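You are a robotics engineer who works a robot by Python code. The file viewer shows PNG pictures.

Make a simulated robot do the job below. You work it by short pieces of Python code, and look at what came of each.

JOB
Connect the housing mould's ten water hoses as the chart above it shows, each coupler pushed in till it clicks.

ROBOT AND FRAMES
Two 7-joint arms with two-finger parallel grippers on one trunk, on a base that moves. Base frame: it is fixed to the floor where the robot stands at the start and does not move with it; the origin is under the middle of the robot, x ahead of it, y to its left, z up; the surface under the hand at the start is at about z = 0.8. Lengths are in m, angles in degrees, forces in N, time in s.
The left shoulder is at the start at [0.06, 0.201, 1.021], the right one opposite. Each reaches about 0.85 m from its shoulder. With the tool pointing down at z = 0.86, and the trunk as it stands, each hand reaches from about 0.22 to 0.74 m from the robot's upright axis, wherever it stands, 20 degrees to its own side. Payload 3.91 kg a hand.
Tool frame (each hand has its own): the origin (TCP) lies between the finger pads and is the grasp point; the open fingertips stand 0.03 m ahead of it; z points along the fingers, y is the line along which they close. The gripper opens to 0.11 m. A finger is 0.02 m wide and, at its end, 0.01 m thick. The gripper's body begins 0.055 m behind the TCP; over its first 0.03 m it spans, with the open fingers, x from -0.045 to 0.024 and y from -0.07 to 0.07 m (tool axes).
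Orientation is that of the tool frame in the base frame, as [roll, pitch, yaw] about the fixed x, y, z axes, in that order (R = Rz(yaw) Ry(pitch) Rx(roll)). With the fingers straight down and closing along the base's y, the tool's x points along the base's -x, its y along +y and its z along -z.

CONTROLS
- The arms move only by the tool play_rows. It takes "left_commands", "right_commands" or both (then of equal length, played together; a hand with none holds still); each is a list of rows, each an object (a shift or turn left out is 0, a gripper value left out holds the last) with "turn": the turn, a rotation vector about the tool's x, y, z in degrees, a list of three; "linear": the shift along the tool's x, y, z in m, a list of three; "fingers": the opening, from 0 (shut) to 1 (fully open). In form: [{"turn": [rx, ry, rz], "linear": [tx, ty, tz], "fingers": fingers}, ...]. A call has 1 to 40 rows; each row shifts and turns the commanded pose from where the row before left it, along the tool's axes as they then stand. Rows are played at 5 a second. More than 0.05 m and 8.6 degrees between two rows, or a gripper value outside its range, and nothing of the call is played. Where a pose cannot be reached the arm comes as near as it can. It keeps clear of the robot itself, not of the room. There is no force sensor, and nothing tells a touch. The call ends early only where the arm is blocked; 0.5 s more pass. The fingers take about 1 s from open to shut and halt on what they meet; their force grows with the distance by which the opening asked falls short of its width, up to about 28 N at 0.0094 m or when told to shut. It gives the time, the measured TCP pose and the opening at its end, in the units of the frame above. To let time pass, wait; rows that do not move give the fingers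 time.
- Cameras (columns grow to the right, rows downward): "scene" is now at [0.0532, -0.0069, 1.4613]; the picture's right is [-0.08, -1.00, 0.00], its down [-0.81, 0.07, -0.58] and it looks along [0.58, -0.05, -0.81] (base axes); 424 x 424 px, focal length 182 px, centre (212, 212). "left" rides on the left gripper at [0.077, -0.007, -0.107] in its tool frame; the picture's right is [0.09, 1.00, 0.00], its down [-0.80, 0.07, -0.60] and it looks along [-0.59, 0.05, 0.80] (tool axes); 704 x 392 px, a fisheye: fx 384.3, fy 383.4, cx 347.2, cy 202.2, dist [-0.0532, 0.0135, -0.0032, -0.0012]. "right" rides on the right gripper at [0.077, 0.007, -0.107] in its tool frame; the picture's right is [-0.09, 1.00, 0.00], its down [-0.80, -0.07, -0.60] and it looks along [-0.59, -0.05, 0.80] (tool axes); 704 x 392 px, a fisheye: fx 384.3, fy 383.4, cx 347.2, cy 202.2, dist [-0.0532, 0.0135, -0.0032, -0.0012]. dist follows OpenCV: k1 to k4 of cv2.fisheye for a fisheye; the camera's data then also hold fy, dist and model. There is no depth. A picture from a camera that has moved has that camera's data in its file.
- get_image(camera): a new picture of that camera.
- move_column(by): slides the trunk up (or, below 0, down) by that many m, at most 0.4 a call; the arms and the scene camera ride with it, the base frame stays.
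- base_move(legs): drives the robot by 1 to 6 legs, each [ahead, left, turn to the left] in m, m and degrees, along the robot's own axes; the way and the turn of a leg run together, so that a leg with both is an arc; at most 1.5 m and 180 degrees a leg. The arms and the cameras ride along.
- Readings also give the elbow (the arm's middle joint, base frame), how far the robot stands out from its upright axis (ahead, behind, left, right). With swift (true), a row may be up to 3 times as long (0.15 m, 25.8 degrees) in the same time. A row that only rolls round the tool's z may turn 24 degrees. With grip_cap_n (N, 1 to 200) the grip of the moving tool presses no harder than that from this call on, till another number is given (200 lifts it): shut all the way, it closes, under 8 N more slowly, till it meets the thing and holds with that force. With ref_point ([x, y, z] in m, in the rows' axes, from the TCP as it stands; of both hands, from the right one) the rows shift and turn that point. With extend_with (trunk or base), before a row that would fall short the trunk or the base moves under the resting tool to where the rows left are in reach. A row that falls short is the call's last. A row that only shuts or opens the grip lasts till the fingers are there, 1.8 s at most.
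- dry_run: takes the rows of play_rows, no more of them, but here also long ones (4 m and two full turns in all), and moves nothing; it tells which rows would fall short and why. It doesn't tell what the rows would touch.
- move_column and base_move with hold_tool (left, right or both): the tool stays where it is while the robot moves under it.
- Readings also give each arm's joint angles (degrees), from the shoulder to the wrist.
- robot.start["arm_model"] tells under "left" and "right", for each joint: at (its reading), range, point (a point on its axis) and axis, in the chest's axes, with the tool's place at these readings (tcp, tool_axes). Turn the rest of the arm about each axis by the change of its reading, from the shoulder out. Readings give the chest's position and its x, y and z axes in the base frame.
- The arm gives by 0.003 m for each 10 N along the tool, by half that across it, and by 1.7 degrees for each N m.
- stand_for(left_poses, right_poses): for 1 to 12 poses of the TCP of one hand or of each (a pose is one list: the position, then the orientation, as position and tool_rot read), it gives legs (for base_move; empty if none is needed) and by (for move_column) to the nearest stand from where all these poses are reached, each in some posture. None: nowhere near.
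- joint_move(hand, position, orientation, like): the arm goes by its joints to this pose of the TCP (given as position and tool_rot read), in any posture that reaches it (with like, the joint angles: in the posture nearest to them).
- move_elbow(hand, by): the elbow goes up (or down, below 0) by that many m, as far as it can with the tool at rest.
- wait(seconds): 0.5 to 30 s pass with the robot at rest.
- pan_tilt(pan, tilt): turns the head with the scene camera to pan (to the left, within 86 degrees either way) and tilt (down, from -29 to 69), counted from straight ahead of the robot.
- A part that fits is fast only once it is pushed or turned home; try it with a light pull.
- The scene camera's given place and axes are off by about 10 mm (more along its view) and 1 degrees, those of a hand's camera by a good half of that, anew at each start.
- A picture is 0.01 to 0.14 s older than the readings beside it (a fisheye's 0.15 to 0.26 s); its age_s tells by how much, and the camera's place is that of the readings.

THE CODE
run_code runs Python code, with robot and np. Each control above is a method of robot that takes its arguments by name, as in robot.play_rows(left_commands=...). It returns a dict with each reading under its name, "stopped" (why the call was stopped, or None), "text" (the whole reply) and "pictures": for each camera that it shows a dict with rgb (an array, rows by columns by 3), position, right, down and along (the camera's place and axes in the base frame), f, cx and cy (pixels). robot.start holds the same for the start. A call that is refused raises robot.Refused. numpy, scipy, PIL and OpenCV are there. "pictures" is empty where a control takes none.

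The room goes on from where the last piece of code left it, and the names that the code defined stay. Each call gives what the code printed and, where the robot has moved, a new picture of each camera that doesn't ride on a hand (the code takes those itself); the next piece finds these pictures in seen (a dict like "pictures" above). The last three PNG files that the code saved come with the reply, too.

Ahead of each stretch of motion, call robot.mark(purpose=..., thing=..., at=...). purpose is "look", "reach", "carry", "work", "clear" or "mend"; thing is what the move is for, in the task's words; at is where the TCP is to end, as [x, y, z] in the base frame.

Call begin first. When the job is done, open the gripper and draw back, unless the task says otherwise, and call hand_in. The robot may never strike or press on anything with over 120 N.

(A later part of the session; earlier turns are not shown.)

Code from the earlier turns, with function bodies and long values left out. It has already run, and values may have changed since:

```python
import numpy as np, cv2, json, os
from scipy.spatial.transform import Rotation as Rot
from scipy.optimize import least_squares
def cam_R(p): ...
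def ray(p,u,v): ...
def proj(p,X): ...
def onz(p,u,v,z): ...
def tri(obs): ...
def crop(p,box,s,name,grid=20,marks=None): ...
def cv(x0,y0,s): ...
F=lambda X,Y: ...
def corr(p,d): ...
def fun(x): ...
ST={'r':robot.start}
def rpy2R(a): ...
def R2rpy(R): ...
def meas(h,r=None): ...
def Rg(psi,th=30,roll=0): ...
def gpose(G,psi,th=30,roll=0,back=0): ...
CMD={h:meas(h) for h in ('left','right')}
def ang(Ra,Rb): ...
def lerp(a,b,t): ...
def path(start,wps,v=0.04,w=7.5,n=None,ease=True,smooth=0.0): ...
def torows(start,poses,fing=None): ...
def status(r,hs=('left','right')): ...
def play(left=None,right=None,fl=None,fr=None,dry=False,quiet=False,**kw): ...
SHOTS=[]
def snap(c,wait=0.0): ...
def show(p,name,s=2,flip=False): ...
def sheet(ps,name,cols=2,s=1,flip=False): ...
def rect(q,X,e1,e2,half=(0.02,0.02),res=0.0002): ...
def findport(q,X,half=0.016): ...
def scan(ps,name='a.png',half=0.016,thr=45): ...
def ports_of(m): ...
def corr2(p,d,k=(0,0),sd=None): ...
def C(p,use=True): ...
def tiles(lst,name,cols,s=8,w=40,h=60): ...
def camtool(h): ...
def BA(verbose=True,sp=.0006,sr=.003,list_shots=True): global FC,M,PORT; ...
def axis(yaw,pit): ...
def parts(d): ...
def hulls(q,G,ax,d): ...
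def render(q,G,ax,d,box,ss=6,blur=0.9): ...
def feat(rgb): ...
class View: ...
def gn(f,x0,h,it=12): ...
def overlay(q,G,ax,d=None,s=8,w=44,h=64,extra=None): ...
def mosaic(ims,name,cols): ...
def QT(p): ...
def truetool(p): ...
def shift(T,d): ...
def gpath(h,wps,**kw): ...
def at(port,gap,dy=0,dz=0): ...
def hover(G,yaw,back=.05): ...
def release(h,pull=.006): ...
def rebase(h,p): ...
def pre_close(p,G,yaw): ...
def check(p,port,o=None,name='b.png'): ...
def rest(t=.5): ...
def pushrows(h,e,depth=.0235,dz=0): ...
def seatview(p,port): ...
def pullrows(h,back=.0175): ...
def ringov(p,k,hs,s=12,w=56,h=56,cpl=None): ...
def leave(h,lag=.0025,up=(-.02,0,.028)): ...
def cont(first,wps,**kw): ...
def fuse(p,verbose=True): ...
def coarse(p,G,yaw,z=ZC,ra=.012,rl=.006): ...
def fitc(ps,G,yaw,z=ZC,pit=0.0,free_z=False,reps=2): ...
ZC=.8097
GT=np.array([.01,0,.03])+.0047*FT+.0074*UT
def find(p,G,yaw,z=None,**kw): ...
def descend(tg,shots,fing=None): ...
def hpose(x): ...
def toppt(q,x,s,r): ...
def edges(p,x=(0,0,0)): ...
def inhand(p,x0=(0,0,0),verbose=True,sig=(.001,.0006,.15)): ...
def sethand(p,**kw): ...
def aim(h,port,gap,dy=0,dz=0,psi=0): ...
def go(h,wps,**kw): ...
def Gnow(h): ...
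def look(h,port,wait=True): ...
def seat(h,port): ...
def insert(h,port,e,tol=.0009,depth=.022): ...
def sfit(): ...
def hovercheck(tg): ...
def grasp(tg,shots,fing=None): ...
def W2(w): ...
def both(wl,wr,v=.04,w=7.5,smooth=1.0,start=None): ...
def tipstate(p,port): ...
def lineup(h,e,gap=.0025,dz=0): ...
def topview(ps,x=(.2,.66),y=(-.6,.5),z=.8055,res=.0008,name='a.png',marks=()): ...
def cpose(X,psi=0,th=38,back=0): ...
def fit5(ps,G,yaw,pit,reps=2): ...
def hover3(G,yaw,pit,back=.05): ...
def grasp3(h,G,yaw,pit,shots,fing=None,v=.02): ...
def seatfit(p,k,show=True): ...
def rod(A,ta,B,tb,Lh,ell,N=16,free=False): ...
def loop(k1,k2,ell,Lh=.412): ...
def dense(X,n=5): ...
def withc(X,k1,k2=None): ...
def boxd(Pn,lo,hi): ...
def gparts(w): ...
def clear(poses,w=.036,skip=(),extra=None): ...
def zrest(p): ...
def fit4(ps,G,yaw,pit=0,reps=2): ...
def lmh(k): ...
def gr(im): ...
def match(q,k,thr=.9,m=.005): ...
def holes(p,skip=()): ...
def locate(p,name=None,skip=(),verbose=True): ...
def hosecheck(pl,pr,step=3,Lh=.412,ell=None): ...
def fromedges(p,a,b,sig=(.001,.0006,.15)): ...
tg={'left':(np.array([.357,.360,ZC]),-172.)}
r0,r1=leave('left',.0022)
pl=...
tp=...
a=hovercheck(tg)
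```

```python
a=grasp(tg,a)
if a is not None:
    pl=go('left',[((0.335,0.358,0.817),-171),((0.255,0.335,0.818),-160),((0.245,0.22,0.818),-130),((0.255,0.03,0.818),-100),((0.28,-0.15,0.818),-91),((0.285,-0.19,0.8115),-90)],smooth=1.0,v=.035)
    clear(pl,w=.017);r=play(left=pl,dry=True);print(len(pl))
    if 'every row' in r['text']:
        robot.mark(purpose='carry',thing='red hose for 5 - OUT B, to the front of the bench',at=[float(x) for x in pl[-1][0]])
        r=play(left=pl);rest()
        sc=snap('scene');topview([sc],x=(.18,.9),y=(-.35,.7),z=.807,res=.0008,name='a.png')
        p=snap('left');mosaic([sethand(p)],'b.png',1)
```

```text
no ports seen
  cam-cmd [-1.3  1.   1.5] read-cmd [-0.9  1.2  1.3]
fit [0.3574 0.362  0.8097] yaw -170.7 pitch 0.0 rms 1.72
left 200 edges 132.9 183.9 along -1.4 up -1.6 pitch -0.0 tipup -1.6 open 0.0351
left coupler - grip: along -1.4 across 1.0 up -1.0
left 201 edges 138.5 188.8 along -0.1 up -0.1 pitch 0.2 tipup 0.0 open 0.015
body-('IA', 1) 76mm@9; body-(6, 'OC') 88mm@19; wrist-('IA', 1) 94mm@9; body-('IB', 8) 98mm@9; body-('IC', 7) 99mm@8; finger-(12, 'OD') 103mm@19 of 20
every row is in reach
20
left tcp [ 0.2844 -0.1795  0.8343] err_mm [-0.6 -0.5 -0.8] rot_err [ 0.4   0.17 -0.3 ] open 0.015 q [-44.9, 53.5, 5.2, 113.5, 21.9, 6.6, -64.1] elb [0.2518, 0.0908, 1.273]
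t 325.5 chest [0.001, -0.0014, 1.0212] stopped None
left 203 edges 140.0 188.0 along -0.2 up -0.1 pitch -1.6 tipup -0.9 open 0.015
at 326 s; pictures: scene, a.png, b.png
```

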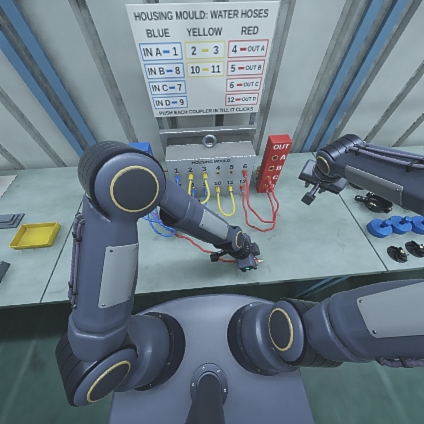

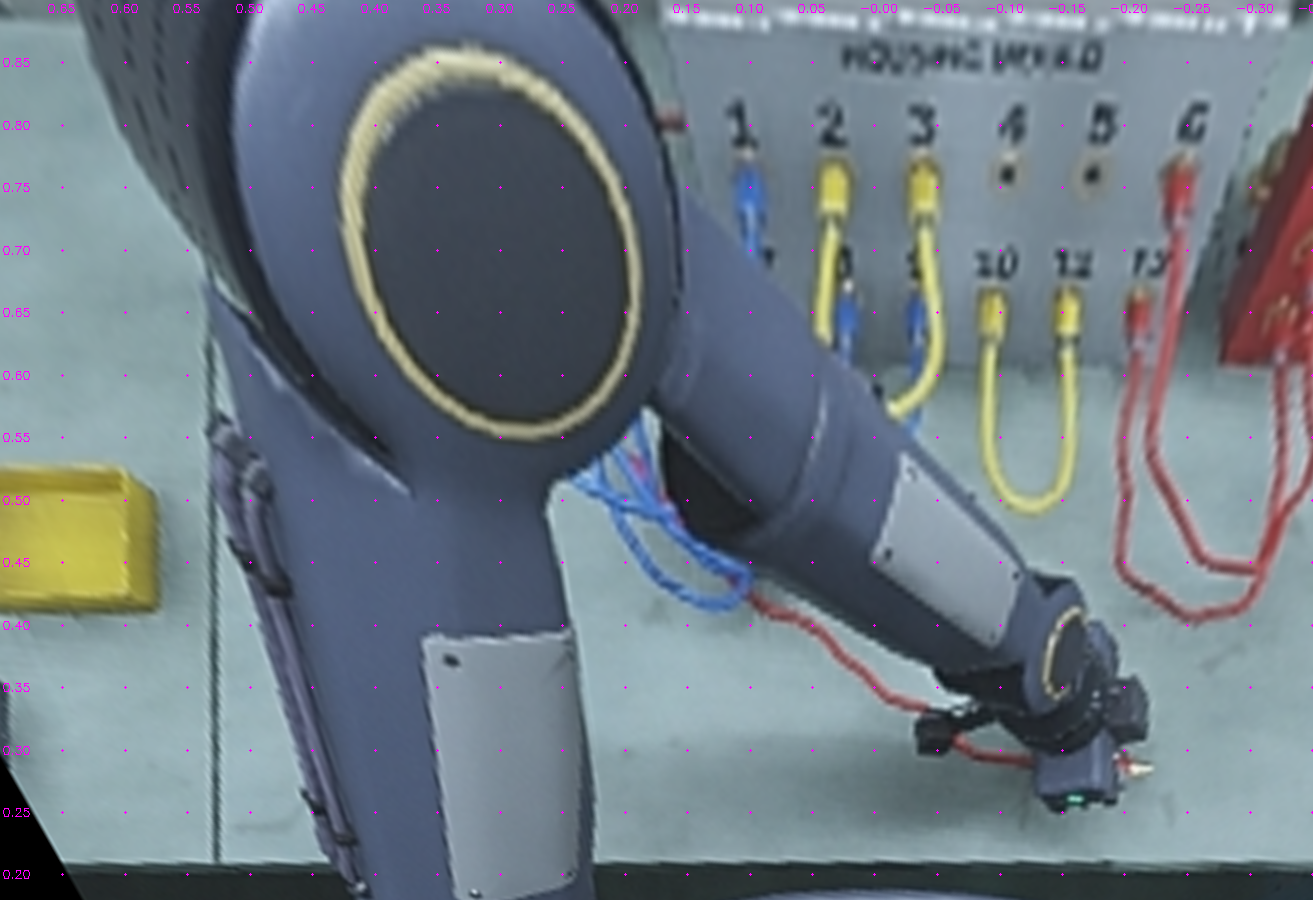

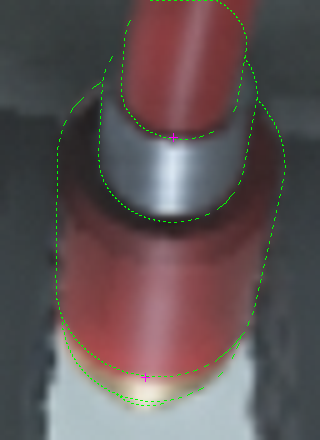

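```python
T=CMD['left'];G0=Gnow('left');print(G0)
r0=[shift(T,[0,0,-.001])]*3
pl=cont(r0,[shift(T,[0,.02,.045]),((0.30,0.03,0.92),-45,20),((0.32,0.21,0.95),15,12)],smooth=.8,w=8.2)
tg={'right':(np.array([.285,-.19,ZC]),-97.)}
pr=go('right',[((0.34,-0.27,0.94),-80),hover(*tg['right'])],smooth=.8,v=.035);pr=[CMD['right']]*(len(pl)+1-len(pr))+pr
clear(pl);clear(pr);print(len(pl),len(pr))
wr_=lambda T:T[0]-.2*T[1][:,2]
print(np.round([np.linalg.norm(wr_(a)-wr_(b)) for a,b in zip(pl,pr)],2))
r=play(left=pl,right=pr,dry=True)
if 'every row' in r['text']:
    robot.mark(purpose='reach',thing='red hose for 5 - OUT B, near coupler, handed to the right hand',at=[float(x) for x in pr[-1][0]])
    r=play(left=pl,right=pr,fl=.32,fr=.34)
    a=hovercheck(tg);print(tg)
    sc=snap('scene');topview([sc],x=(.18,.9),y=(-.35,.7),z=.807,res=.0008,name='c.png')
```

```text
[ 0.285  -0.19    0.8115]
body-(6, 'OC') 88mm@0; finger-('IA', 1) 93mm@18; finger-(12, 'OD') 94mm@0; finger-(6, 'OC') 106mm@0; body-(12, 'OD') 108mm@0; body-(2, 3) 113mm@7 of 19
finger-(6, 'OC') 90mm@16; body-(6, 'OC') 103mm@16; finger-(12, 'OD') 103mm@16; body-(2, 3) 119mm@19; body-(10, 11) 122mm@19; body-wall 128mm@0 of 20
19 20
[0.32 0.32 0.32 0.31 0.31 0.33 0.35 0.37 0.39 0.39 0.37 0.36 0.34 0.33 0.32 0.31 0.3  0.3  0.29]
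every row is in reach
left tcp [0.3164 0.2082 0.9763] err_mm [-0.5 -1.   0.5] rot_err [ 0.05 -0.19 -0.2 ] open 0.0352 q [-105.4, 28.1, -107.5, 132.1, 6.2, 43.5, 7.5] elb [0.0177, 0.1615, 1.3526]
right tcp [ 0.2914 -0.1549  0.8738] err_mm [ 2.  -0.7 -2.8] rot_err [-0.22 -0.15  0.  ] open 0.0373 q [-21.6, 35.5, 11.9, 128.1, -49.6, 66.1, 172.7] elb [0.2431, -0.2288, 1.3037]
t 331.1 chest [0.0001, -0.0003, 1.0203] stopped None
no ports seen
  cam-cmd [ 2.3 -0.5 -1.9] read-cmd [ 2.  -0.7 -2.8]
fit [ 0.2762 -0.1948  0.8097] yaw -106.2 pitch 0.0 rms 1.42
{'right': (array([ 0.2762, -0.1948,  0.8097]), np.float64(-106.24228643725006))}
at 332 s; pictures: scene, a.png, b.png, c.png
```

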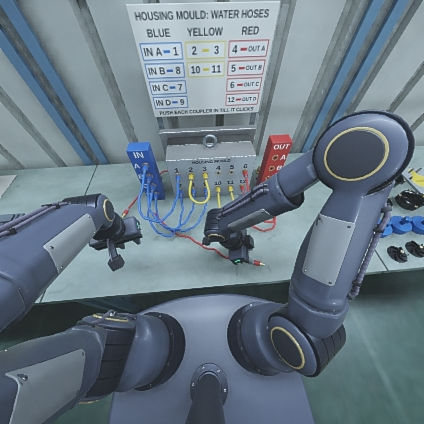

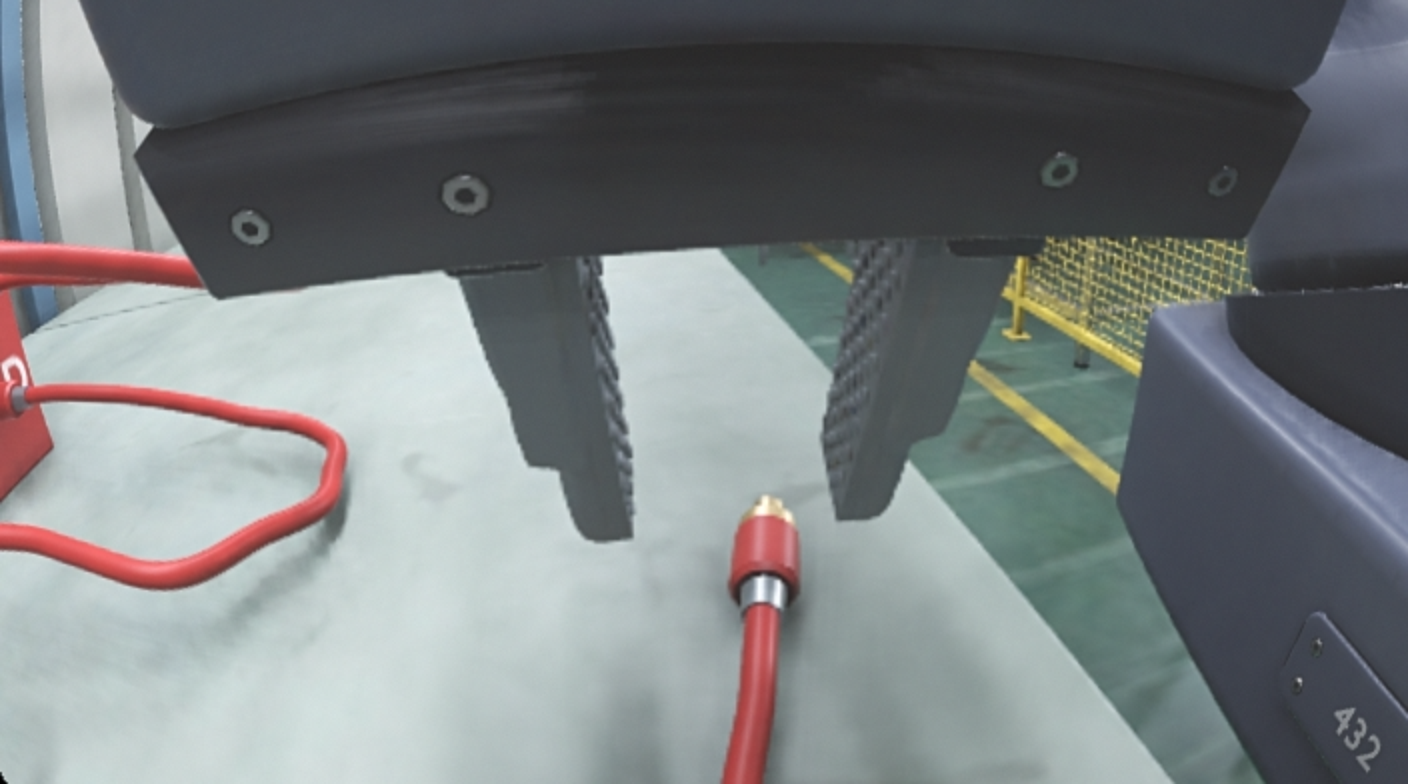

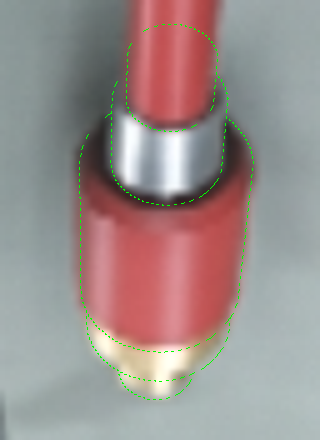

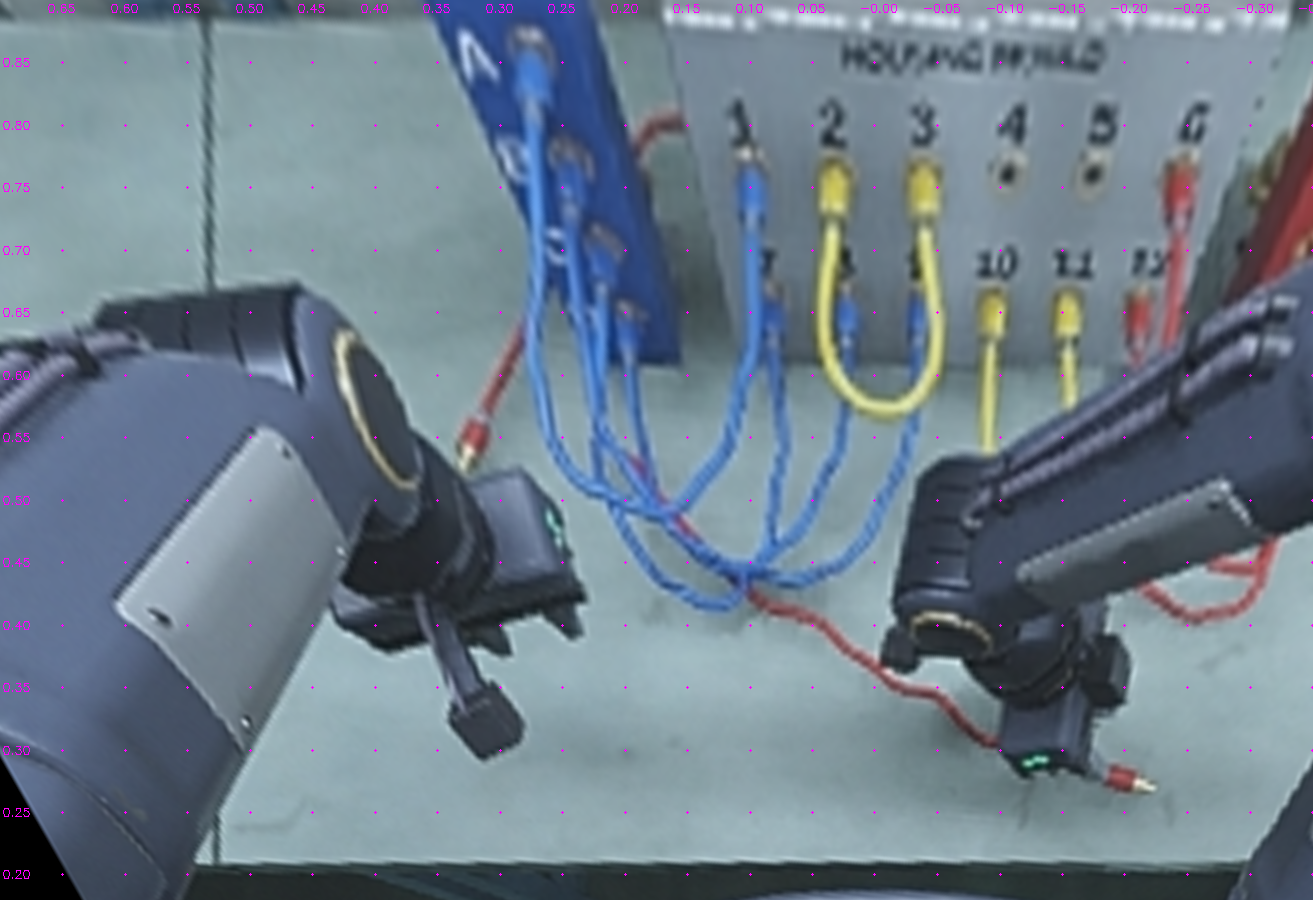

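```python
pL=fuse(snap('left'));show(pL,'a.png',flip=True)
r=play(right=gpath('right',[tg['right']],v=.02),dry=True)
```

```text
no ports seen
  cam-cmd [-0.1 -1.3  0.4] read-cmd [-0.5 -1.   0.5]
every row is in reach
at 332 s; pictures: scene, a.png
```

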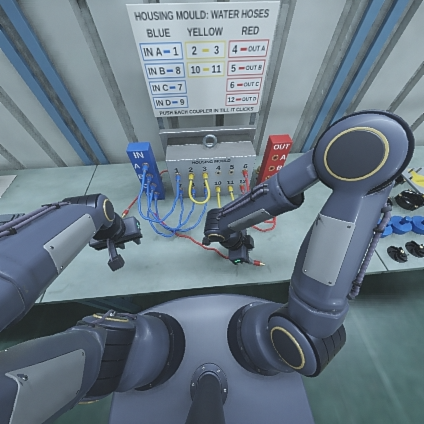

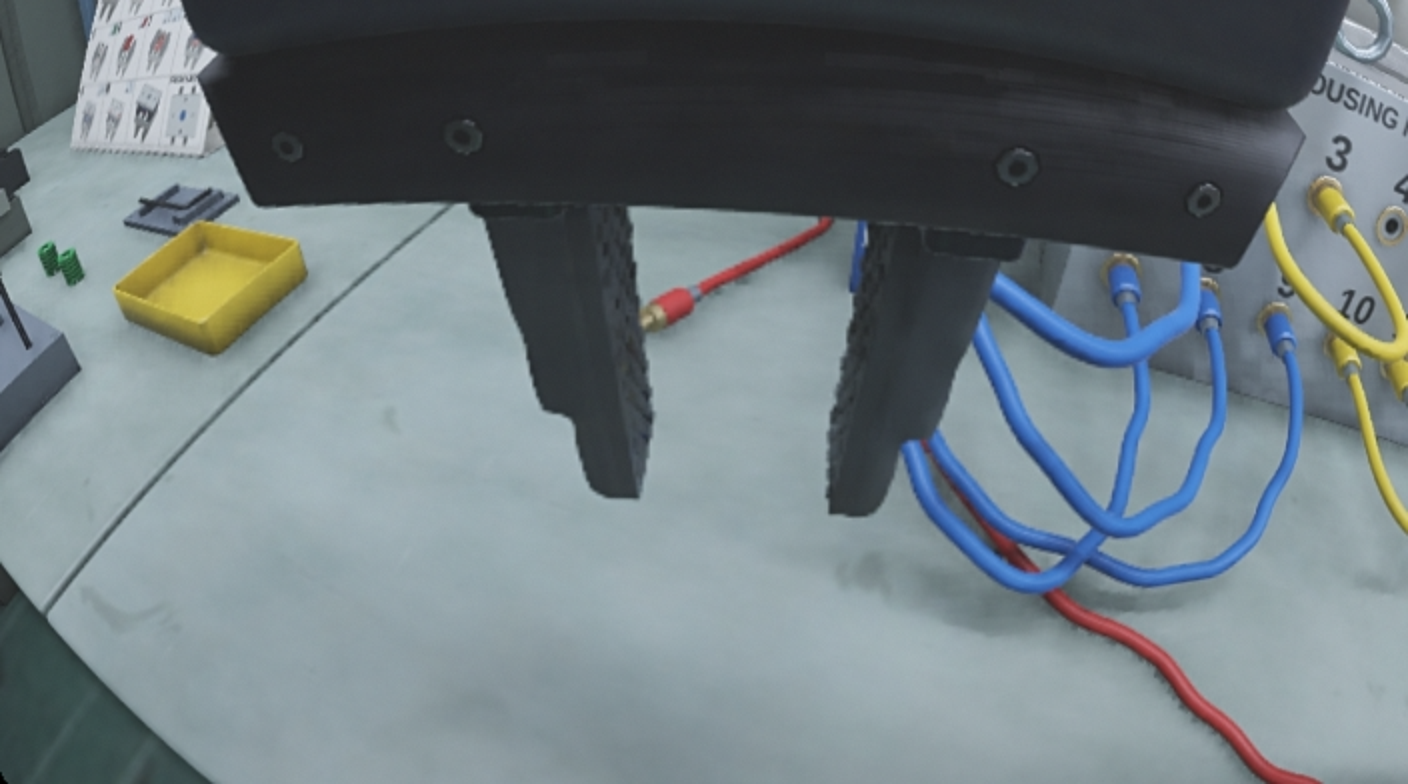

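```python
a=grasp(tg,a)
if a is not None:
    pr=go('right',[((0.27,-0.215,0.817),-105),((0.252,-0.31,0.817),-100),((0.25,-0.48,0.817),-94)],smooth=1.0,v=.025)
    r=play(right=pr,dry=True);print(len(pr))
    if 'every row' in r['text']:
        robot.mark(purpose='carry',thing='red hose for 5 - OUT B, out from under the blue loops',at=[float(x) for x in pr[-1][0]])
        r=play(right=pr);rest()
        sc=snap('scene');topview([sc],x=(.18,.9),y=(-.55,.5),z=.807,res=.0008,name='a.png')
        pL=fuse(snap('left'));show(pL,'c.png',flip=True)
```

```text
no ports seen
  cam-cmd [ 0.5 -1.   0.3] read-cmd [ 1.6 -1.1  0.8]
fit [ 0.2768 -0.1943  0.8097] yaw -106.2 pitch 0.0 rms 1.46
right 207 edges 121.4 174.8 along -1.3 up -1.0 pitch -1.1 tipup -1.6 open 0.0373
right coupler - grip: along -1.1 across -0.4 up -0.3
right 208 edges 127.5 179.9 along 0.4 up 0.3 pitch -0.9 tipup -0.2 open 0.015
every row is in reach
13
right tcp [ 0.2506 -0.4685  0.8405] err_mm [-0.2  0.5 -0.1] rot_err [0.11 0.08 0.15] open 0.015 q [-4.3, 23.3, -48.9, 133.6, -92.5, 21.9, 143.4] elb [0.1924, -0.2996, 1.3139]
t 338.1 chest [0.0004, -0.0001, 1.0195] stopped None
no ports seen
  cam-cmd [ 0.2 -2.3  0.8] read-cmd [-0.9 -1.3  1. ]
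at 339 s; pictures: scene, b.png, a.png, c.png
```

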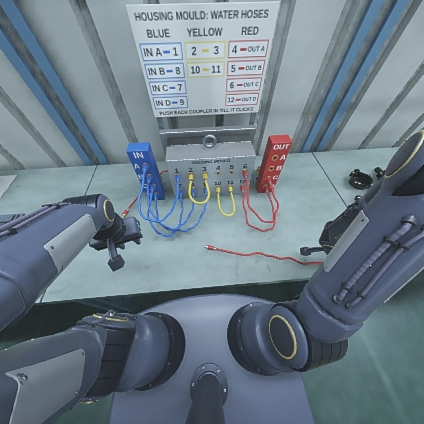

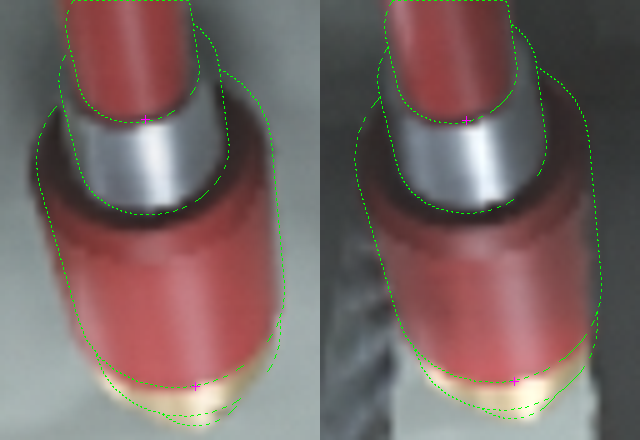

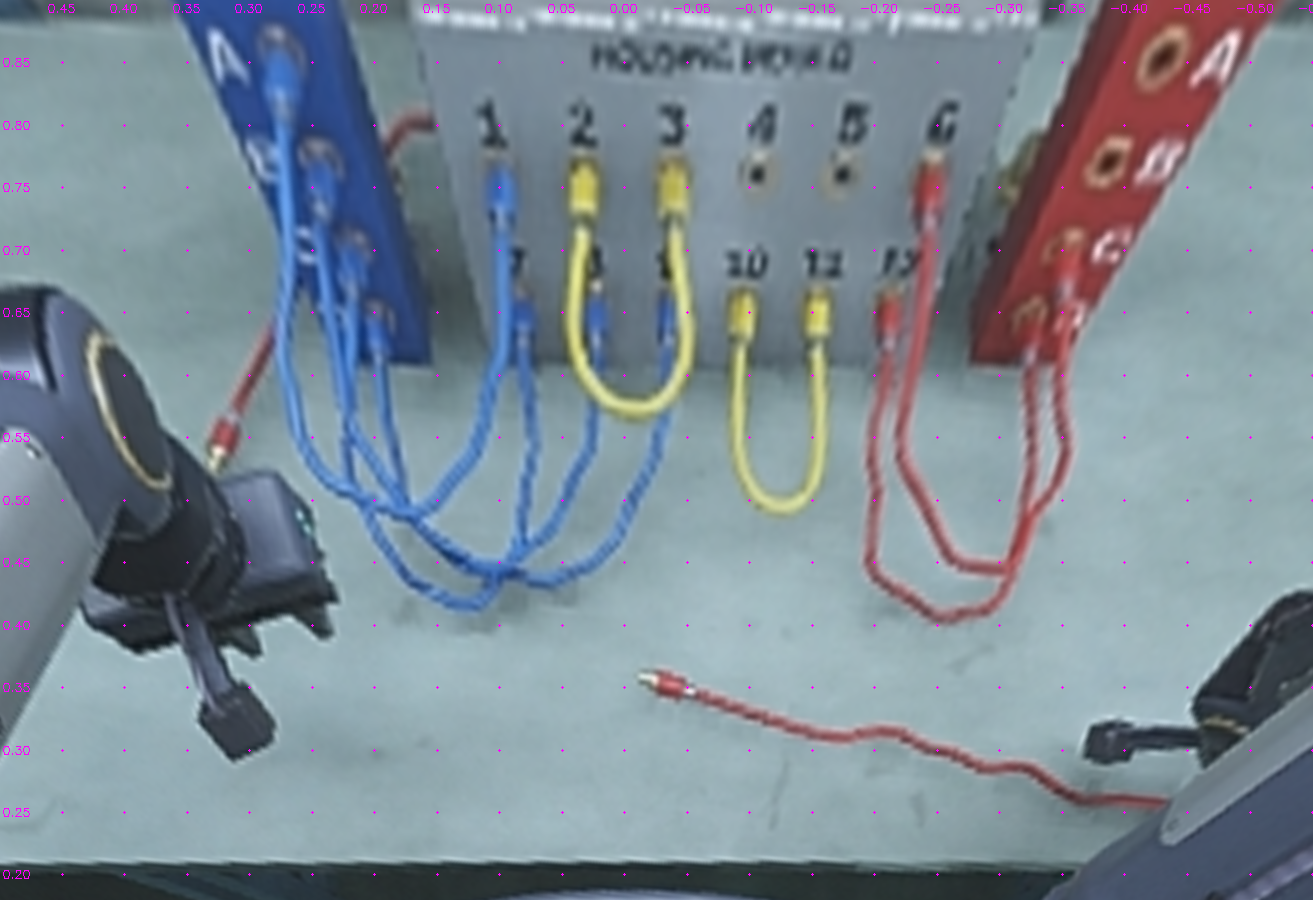

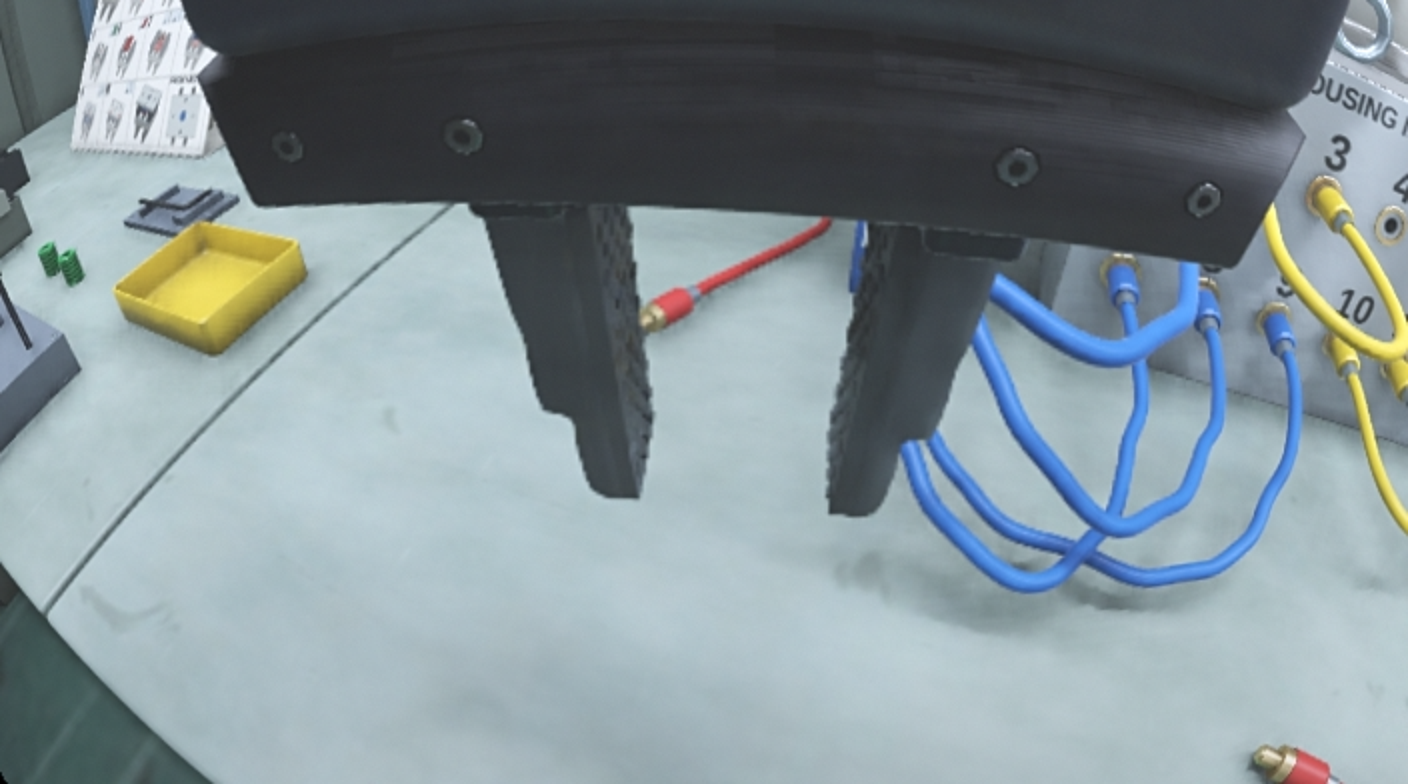

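```python
tg={'left':(np.array([.352,-.036,ZC]),73.)}
pl=go('left',[((0.31,0.06,0.925),45,25),hover(*tg['left'])],smooth=.8)
clear(pl);pg=cont(pl,[tg['left']],v=.02);clear(pg[len(pl):])
r=play(left=pg,dry=True)
if 'every row' in r['text']:
    robot.mark(purpose='reach',thing='red hose for 5 - OUT B, second coupler',at=[float(x) for x in pl[-1][0]])
    r=play(left=pl)
    a=hovercheck(tg);print(tg)
```

```text
body-(2, 3) 77mm@8; body-(6, 'OC') 80mm@9; finger-('IA', 1) 91mm@0; finger-(10, 11) 95mm@9; body-(10, 11) 101mm@9; finger-('ID', 9) 105mm@8 of 10
body-(2, 3) 68mm@2; body-(10, 11) 69mm@3; body-(6, 'OC') 79mm@0; finger-('ID', 9) 80mm@3; finger-(10, 11) 93mm@1; wrist-(6, 'OC') 94mm@3 of 4
left hand would fall short: row 6 (row 6: the arm would meet the robot's body; short by 0.008 m and 2.0 degrees; another posture of the arm reaches the last pose; with extend_with the robot looks for a place from which the rows are in reach)
at 339 s; pictures: scene
```

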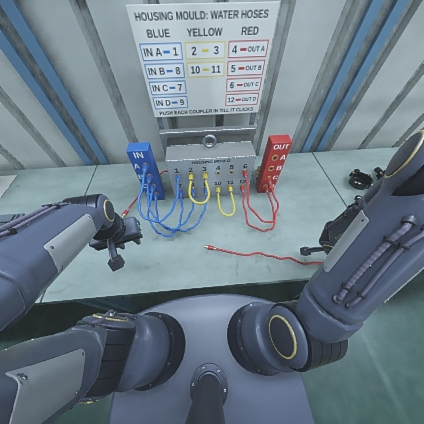

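```python
for wps in ([((0.35,0.10,0.97),30,5),((0.36,0.0,0.92),60,15)],[((0.36,0.08,0.95),50,10)],[((0.34,0.12,0.93),60,10),((0.35,0.02,0.89),73,15)],[((0.36,0.10,0.99),10,0),((0.38,-0.03,0.96),30,10)]):
    pl=go('left',wps+[hover(*tg['left'])],smooth=.8);pg=cont(pl,[tg['left']],v=.02);clear(pl)
    r=play(left=pg,dry=True)
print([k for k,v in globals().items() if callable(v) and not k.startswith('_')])
print(robot.start['arm_model']['left'])
```

```text
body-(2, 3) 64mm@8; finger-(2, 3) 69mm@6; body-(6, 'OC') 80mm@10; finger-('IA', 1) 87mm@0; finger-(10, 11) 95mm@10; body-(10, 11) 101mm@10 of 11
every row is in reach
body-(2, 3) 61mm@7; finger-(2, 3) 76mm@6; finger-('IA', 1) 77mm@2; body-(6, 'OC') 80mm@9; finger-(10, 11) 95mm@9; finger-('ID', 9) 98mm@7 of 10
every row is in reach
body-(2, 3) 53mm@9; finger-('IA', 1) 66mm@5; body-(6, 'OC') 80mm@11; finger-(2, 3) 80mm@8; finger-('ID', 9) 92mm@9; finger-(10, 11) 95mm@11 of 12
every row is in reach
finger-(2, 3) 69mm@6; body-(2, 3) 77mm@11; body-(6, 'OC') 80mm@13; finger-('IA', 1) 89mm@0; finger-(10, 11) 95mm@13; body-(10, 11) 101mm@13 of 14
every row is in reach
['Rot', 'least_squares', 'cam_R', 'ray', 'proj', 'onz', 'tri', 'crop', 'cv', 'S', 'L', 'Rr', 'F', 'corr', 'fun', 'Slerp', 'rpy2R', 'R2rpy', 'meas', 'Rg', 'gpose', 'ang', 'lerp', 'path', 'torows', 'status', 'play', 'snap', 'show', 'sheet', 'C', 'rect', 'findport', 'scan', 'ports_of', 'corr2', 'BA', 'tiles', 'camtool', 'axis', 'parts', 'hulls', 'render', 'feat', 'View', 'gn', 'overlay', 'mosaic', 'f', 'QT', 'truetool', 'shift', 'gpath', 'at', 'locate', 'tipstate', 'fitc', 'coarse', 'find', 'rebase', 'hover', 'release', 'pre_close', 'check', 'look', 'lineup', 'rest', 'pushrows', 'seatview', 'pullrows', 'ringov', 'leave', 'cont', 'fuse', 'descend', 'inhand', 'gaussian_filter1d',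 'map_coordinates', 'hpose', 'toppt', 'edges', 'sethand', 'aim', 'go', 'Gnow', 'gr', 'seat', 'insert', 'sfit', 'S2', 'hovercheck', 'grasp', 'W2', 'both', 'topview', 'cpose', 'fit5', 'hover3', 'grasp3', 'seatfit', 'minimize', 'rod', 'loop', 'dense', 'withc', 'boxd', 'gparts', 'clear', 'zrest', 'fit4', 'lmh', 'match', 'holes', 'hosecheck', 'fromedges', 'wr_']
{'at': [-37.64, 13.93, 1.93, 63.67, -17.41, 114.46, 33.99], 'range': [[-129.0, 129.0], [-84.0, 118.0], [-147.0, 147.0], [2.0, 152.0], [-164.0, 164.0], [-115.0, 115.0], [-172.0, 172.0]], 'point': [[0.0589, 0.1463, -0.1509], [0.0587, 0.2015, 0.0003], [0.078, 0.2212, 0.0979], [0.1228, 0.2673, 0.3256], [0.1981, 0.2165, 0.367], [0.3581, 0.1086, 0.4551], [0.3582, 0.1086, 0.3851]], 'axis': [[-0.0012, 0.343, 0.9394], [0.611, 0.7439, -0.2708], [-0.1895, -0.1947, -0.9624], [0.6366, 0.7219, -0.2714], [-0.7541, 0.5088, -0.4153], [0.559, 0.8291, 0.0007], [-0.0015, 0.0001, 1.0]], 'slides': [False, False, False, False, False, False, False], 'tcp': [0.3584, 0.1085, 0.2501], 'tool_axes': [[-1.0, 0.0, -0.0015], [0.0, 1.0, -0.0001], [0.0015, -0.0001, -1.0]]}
at 339 s; pictures: scene
```

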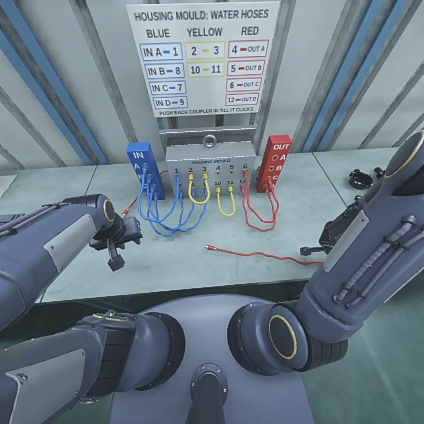

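```python
pl=go('left',[((0.35,0.10,0.97),30,5),((0.355,0.0,0.92),60,15),hover(*tg['left'])],smooth=.8)
pg=cont(pl,[tg['left'],((0.35,-0.04,0.87),70),((0.39,-0.06,0.97),40),((0.45,-0.08,1.0),10),((0.52,-0.14,0.96),0),((0.59,-0.142,0.945),0)],v=.04)
r=play(left=pg,dry=True)
if 'every row' in r['text']:
    robot.mark(purpose='reach',thing='red hose for 5 - OUT B, second coupler',at=[float(x) for x in pl[-1][0]])
    r=play(left=pl)
    a=hovercheck(tg);print(tg)
```

```text
left hand would fall short: row 17 (row 17: the arm would meet the robot's body; short by 0.015 m and 4.0 degrees; another posture of the arm reaches the last pose; with extend_with the robot looks for a place from which the rows are in reach)
at 339 s; pictures: scene
```

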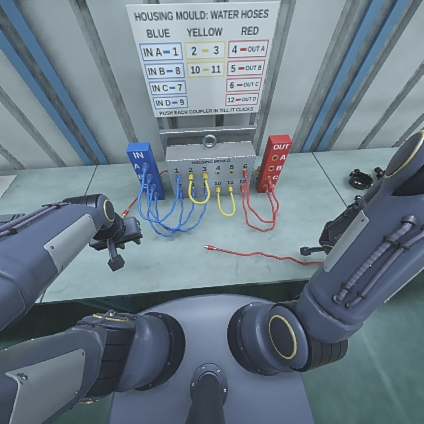

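```python
def fk(h,q,r=None):
    r=r or ST['r'];m=robot.start['arm_model'][h];M=np.eye(4);pts=[]
    for i in range(7):
        R=Rot.from_rotvec(np.array(m['axis'][i])*np.radians(q[i]-m['at'][i])).as_matrix();P=np.array(m['point'][i]);A=np.eye(4);A[:3,:3]=R;A[:3,3]=P-R@P
        pts.append(M[:3,:3]@P+M[:3,3]);M=M@A
    c=np.array(r['chest position']);Rc=np.array(r['chest axes']).T
    return c+Rc@(M[:3,:3]@np.array(m['tcp'])+M[:3,3]),Rc@M[:3,:3]@np.array(m['tool_axes']).T,[c+Rc@x for x in pts]
def ik(h,T,like):
    like=np.array(like,float)
    def f(q):
        p,R,_=fk(h,q);return np.r_[(p-T[0])*1e3,Rot.from_matrix(R@T[1].T).as_rotvec()*300,(q-like)*.01]
    return least_squares(f,like).x
q0=np.array(ST['r']['left_joint angles']);print(q0,np.round(fk('left',q0)[0],3),np.round(meas('left')[0],3),ang(fk('left',q0)[1],meas('left')[1]))
H=gpose(*hover(*tg['left'],back=.06))
for like in ([-45,45,5,115,-45,55,150],[-55,50,-15,110,-30,50,130]):
    q1=ik('left',H,like);print(np.round(q1,1),np.round(fk('left',q1)[2][3],3))
    ps=[fk('left',q0+(q1-q0)*t)[:2] for t in np.linspace(0,1,11)]
    for T in ps: print(np.round(T[0]+T[1]@GT,3),np.round(T[1][:,2],2))
    clear(ps)
```

```text
[-105.2   28.  -107.3  132.2    6.1   43.3    7.5] [0.315 0.208 0.976] [0.316 0.208 0.977] 0.21268463830909387
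[-52.2  57.8   4.9  91.8 -38.   75.1 152.8] [0.234 0.051 1.266]
[0.318 0.209 0.95 ] [ 0.21  0.05 -0.98]
[0.33  0.196 0.957] [ 0.18  0.16 -0.97]
[0.341 0.178 0.959] [ 0.16  0.25 -0.95]
[0.351 0.158 0.956] [ 0.14  0.35 -0.93]
[0.359 0.133 0.948] [ 0.13  0.42 -0.9 ]
[0.365 0.106 0.936] [ 0.13  0.48 -0.86]
[0.367 0.075 0.92 ] [ 0.14  0.53 -0.84]
[0.366 0.043 0.903] [ 0.15  0.54 -0.83]
[0.361 0.008 0.885] [ 0.15  0.54 -0.83]
[ 0.353 -0.028  0.871] [ 0.15  0.52 -0.84]
[ 0.343 -0.065  0.862] [ 0.15  0.48 -0.87]
body-(2, 3) 45mm@7; finger-('IA', 1) 58mm@5; finger-(2, 3) 67mm@7; body-(6, 'OC') 82mm@10; finger-('ID', 9) 86mm@8; finger-('IB', 8) 93mm@7 of 11
[-65.4  58.7 -13.9  91.7 -23.6  68.8 141.8] [0.179 0.015 1.275]
[0.318 0.209 0.95 ] [ 0.21  0.05 -0.98]
[0.333 0.194 0.96 ] [ 0.2   0.14 -0.97]
[0.347 0.175 0.966] [ 0.2   0.22 -0.96]
[0.359 0.152 0.967] [ 0.19  0.29 -0.94]
[0.368 0.125 0.962] [ 0.19  0.35 -0.92]
[0.374 0.096 0.952] [ 0.19  0.41 -0.89]
[0.376 0.066 0.938] [ 0.19  0.45 -0.87]
[0.374 0.034 0.92 ] [ 0.18  0.47 -0.86]
[0.368 0.001 0.9  ] [ 0.18  0.49 -0.85]
[ 0.357 -0.032  0.88 ] [ 0.17  0.49 -0.86]
[ 0.343 -0.065  0.862] [ 0.15  0.48 -0.87]
body-(2, 3) 57mm@8; finger-(2, 3) 58mm@7; finger-('IA', 1) 69mm@5; body-(6, 'OC') 82mm@10; finger-('ID', 9) 94mm@8; finger-(10, 11) 97mm@10 of 11
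at 339 s; pictures: none, as the robot has not moved
```

```python
H=gpose(*hover(*tg['left'],back=.07));q1=ik('left',H,[-45,45,5,115,-45,55,150])
clear([fk('left',q0+(q1-q0)*t)[:2] for t in np.linspace(0,1,11)])
robot.mark(purpose='reach',thing='red hose for 5 - OUT B, second coupler',at=[float(x) for x in H[0]])
r=robot.joint_move(hand='left',position=[float(x) for x in H[0]],orientation=[float(x) for x in Rot.from_matrix(H[1]).as_euler('xyz',degrees=True)],like=[float(x) for x in q1]);ST['r']=r
CMD['left']=H;status(r,['left'])
a=hovercheck(tg);print(tg)
```

```text
body-(2, 3) 50mm@7; finger-('IA', 1) 61mm@5; finger-(2, 3) 67mm@7; body-(6, 'OC') 85mm@10; finger-('ID', 9) 92mm@8; finger-('IB', 8) 99mm@6 of 11
left tcp [ 0.3387 -0.0793  0.8944] err_mm [0.2 0.7 0.5] rot_err [-0.05  0.19  0.2 ] open 0.0352 q [-54.4, 57.1, 2.9, 91.1, -35.5, 75.6, 151.4] elb [0.2223, 0.047, 1.271]
t 342.7 chest [0.0019, -0.0009, 1.0213] stopped None
211 left marks ['n8'] res 0.04 corr [-0.22  0.45  0.49] [ 0.02 -0.06  0.07]
  cam-cmd [-0.4 -1.3  0.3] read-cmd [0.2 0.8 0.5]
fit [ 0.3496 -0.0367  0.8097] yaw 71.9 pitch 0.0 rms 1.07
{'left': (array([ 0.3496, -0.0367,  0.8097]), np.float64(71.8888633865245))}
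at 343 s; pictures: scene, a.png, b.png
```

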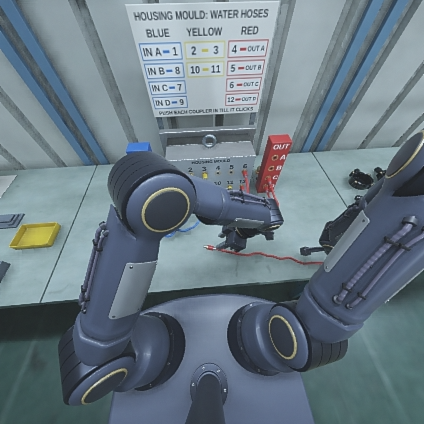

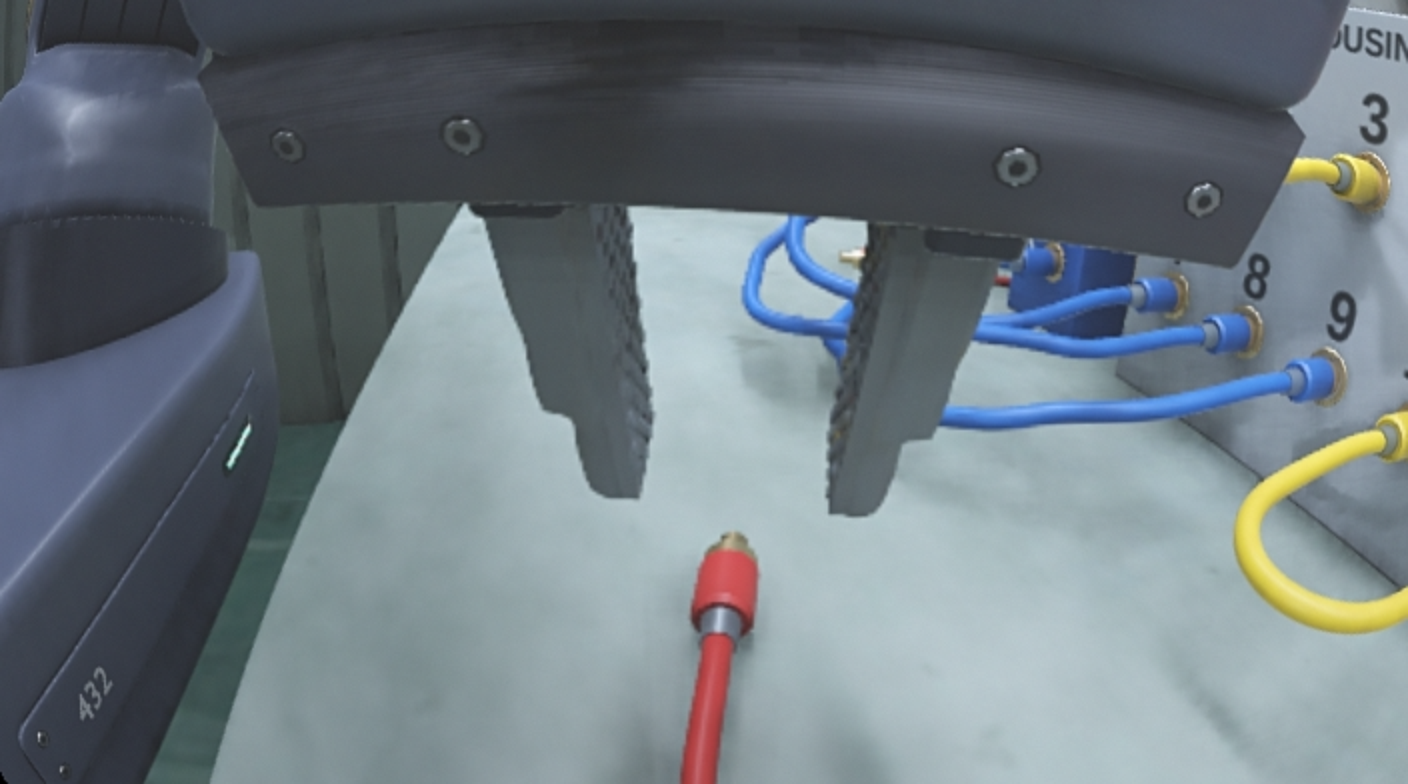

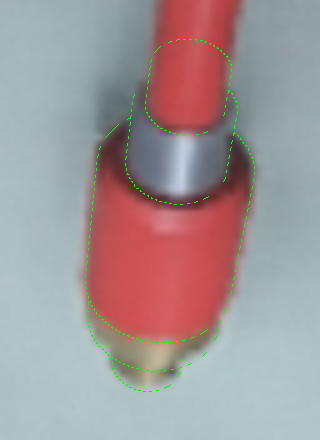

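```python
a=grasp(tg,a)
if a is not None:
    q=snap('right');sethand(q)
    wl=[((0.348,-0.042,0.855),71),((0.36,-0.055,0.94),55),((0.40,-0.07,0.99),28),((0.44,-0.082,1.0),10),((0.45,-0.088,1.0),6)]
    wr=[((0.252,-0.475,0.855),-92),((0.32,-0.44,0.94),-65),((0.43,-0.35,0.985),-24),aim('right','OB',.045,dz=.004),aim('right','OB',.012)]
    pl,pr=both(wl,wr)
    clear(pl,w=.017);clear(pr,w=.017);hosecheck(pl,pr)
    r=play(left=pl,right=pr,dry=True)
```

```text
212 left marks ['n8'] res 0.07 corr [-0.66  1.34  1.11] [ 0.   -0.14  0.17]
  cam-cmd [1.6 0.3 0. ] read-cmd [0.6 0.3 0.9]
fit [ 0.3497 -0.0397  0.8097] yaw 71.7 pitch 0.0 rms 1.40
left 212 edges 132.9 183.8 along -1.8 up -1.4 pitch -0.3 tipup -1.5 open 0.0352
left coupler - grip: along -3.3 across -0.3 up -0.2
left 213 edges 140.1 189.3 along 0.2 up 0.1 pitch -0.5 tipup -0.1 open 0.0152
right 214 edges 125.1 179.8 along 0.2 up 0.1 pitch 0.9 tipup 0.6 open 0.015
rows 16 gap [0.449 0.438 0.424 0.408 0.393 0.376 0.357 0.338 0.32  0.301 0.284 0.27  0.258 0.251 0.249 0.252]
body-(2, 3) 67mm@0; finger-(2, 3) 69mm@15; body-(10, 11) 82mm@0; body-(6, 'OC') 84mm@0; finger-('ID', 9) 92mm@0; finger-(10, 11) 104mm@0 of 16
finger-wall 28mm@15; body-wall 39mm@15; finger-(6, 'OC') 43mm@15; wrist-wall 72mm@15; body-(6, 'OC') 86mm@15; finger-(12, 'OD') 95mm@15 of 16
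0 [ 0.349 -0.04   0.828] [ 0.251 -0.478  0.833] low [ 0.28  -0.255  0.805] xmin 0.252 (0.122, "(12, 'OD')")
3 [ 0.355 -0.05   0.907] [ 0.294 -0.454  0.907] low [ 0.266 -0.243  0.841] xmin 0.261 (0.139, '(2, 3)')
6 [ 0.371 -0.059  0.954] [ 0.35  -0.416  0.952] low [ 0.256 -0.231  0.883] xmin 0.256 (0.128, '(2, 3)')
9 [ 0.392 -0.067  0.98 ] [ 0.408 -0.368  0.976] low [ 0.266 -0.222  0.909] xmin 0.266 (0.12, '(2, 3)')
12 [ 0.422 -0.077  0.996] [ 0.49  -0.325  0.969] low [ 0.322 -0.244  0.917] xmin 0.306 (0.102, "(6, 'OC')")
15 [ 0.45  -0.088  1.   ] [ 0.569 -0.305  0.952] low [ 0.389 -0.245  0.911] xmin 0.351 (0.057, "(6, 'OC')")
15 [ 0.45  -0.088  1.   ] [ 0.569 -0.305  0.952] low [ 0.389 -0.245  0.911] xmin 0.351 (0.057, "(6, 'OC')")
every row is in reach
at 346 s; pictures: scene, b.png
```

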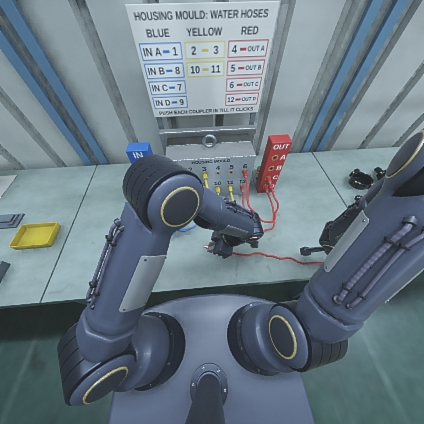

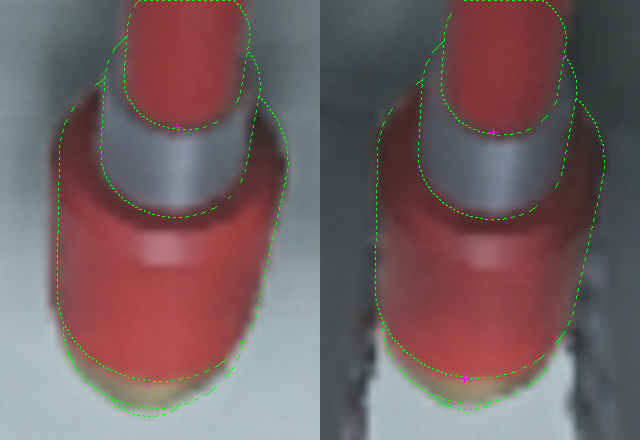

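```python
robot.mark(purpose='carry',thing='red hose to OUT B and 5',at=[float(x) for x in pr[-1][0]])
r=play(left=pl,right=pr)
p,e,im=look('right','OB');mosaic([im,cv2.resize(seatfit(p,6),(900,900))],'b.png',2);show(p,'a.png',flip=True)
```

```text
left tcp [ 0.4376 -0.0888  1.0243] err_mm [-1.4  0.4  0.7] rot_err [ 0.11 -0.19  0.05] open 0.0152 q [-42.1, 37.5, 13.5, 93.8, -54.4, 61.6, 85.9] elb [0.2129, 0.1637, 1.3183]
right tcp [ 0.5568 -0.3034  0.9769] err_mm [-2.   1.7  0.8] rot_err [ 0.09 -0.16  0.05] open 0.015 q [-9.5, 23.1, -21.6, 97.2, -9.9, 28.9, -6.2] elb [0.1919, -0.2873, 1.3247]
t 349.9 chest [0.0022, -0.0004, 1.0212] stopped None
215 right marks [4, 5, 'n5', 'n6', 'n12', 'nOC', 'nOD'] res 0.2 corr [ 0.39  2.21 -0.88] [ 0.05  0.09 -0.08]
right 215 edges 124.3 180.0 along 0.2 up 0.1 pitch 1.7 tipup 1.0 open 0.015
right tip - port OB mm [-11.93   1.25  -0.52] yaw -0.08 pitch 0.83
6 shot 215 depth past nominal 1.8 mm, yaw -2.2 pitch 2.8
at 350 s; pictures: scene, b.png, a.png
```

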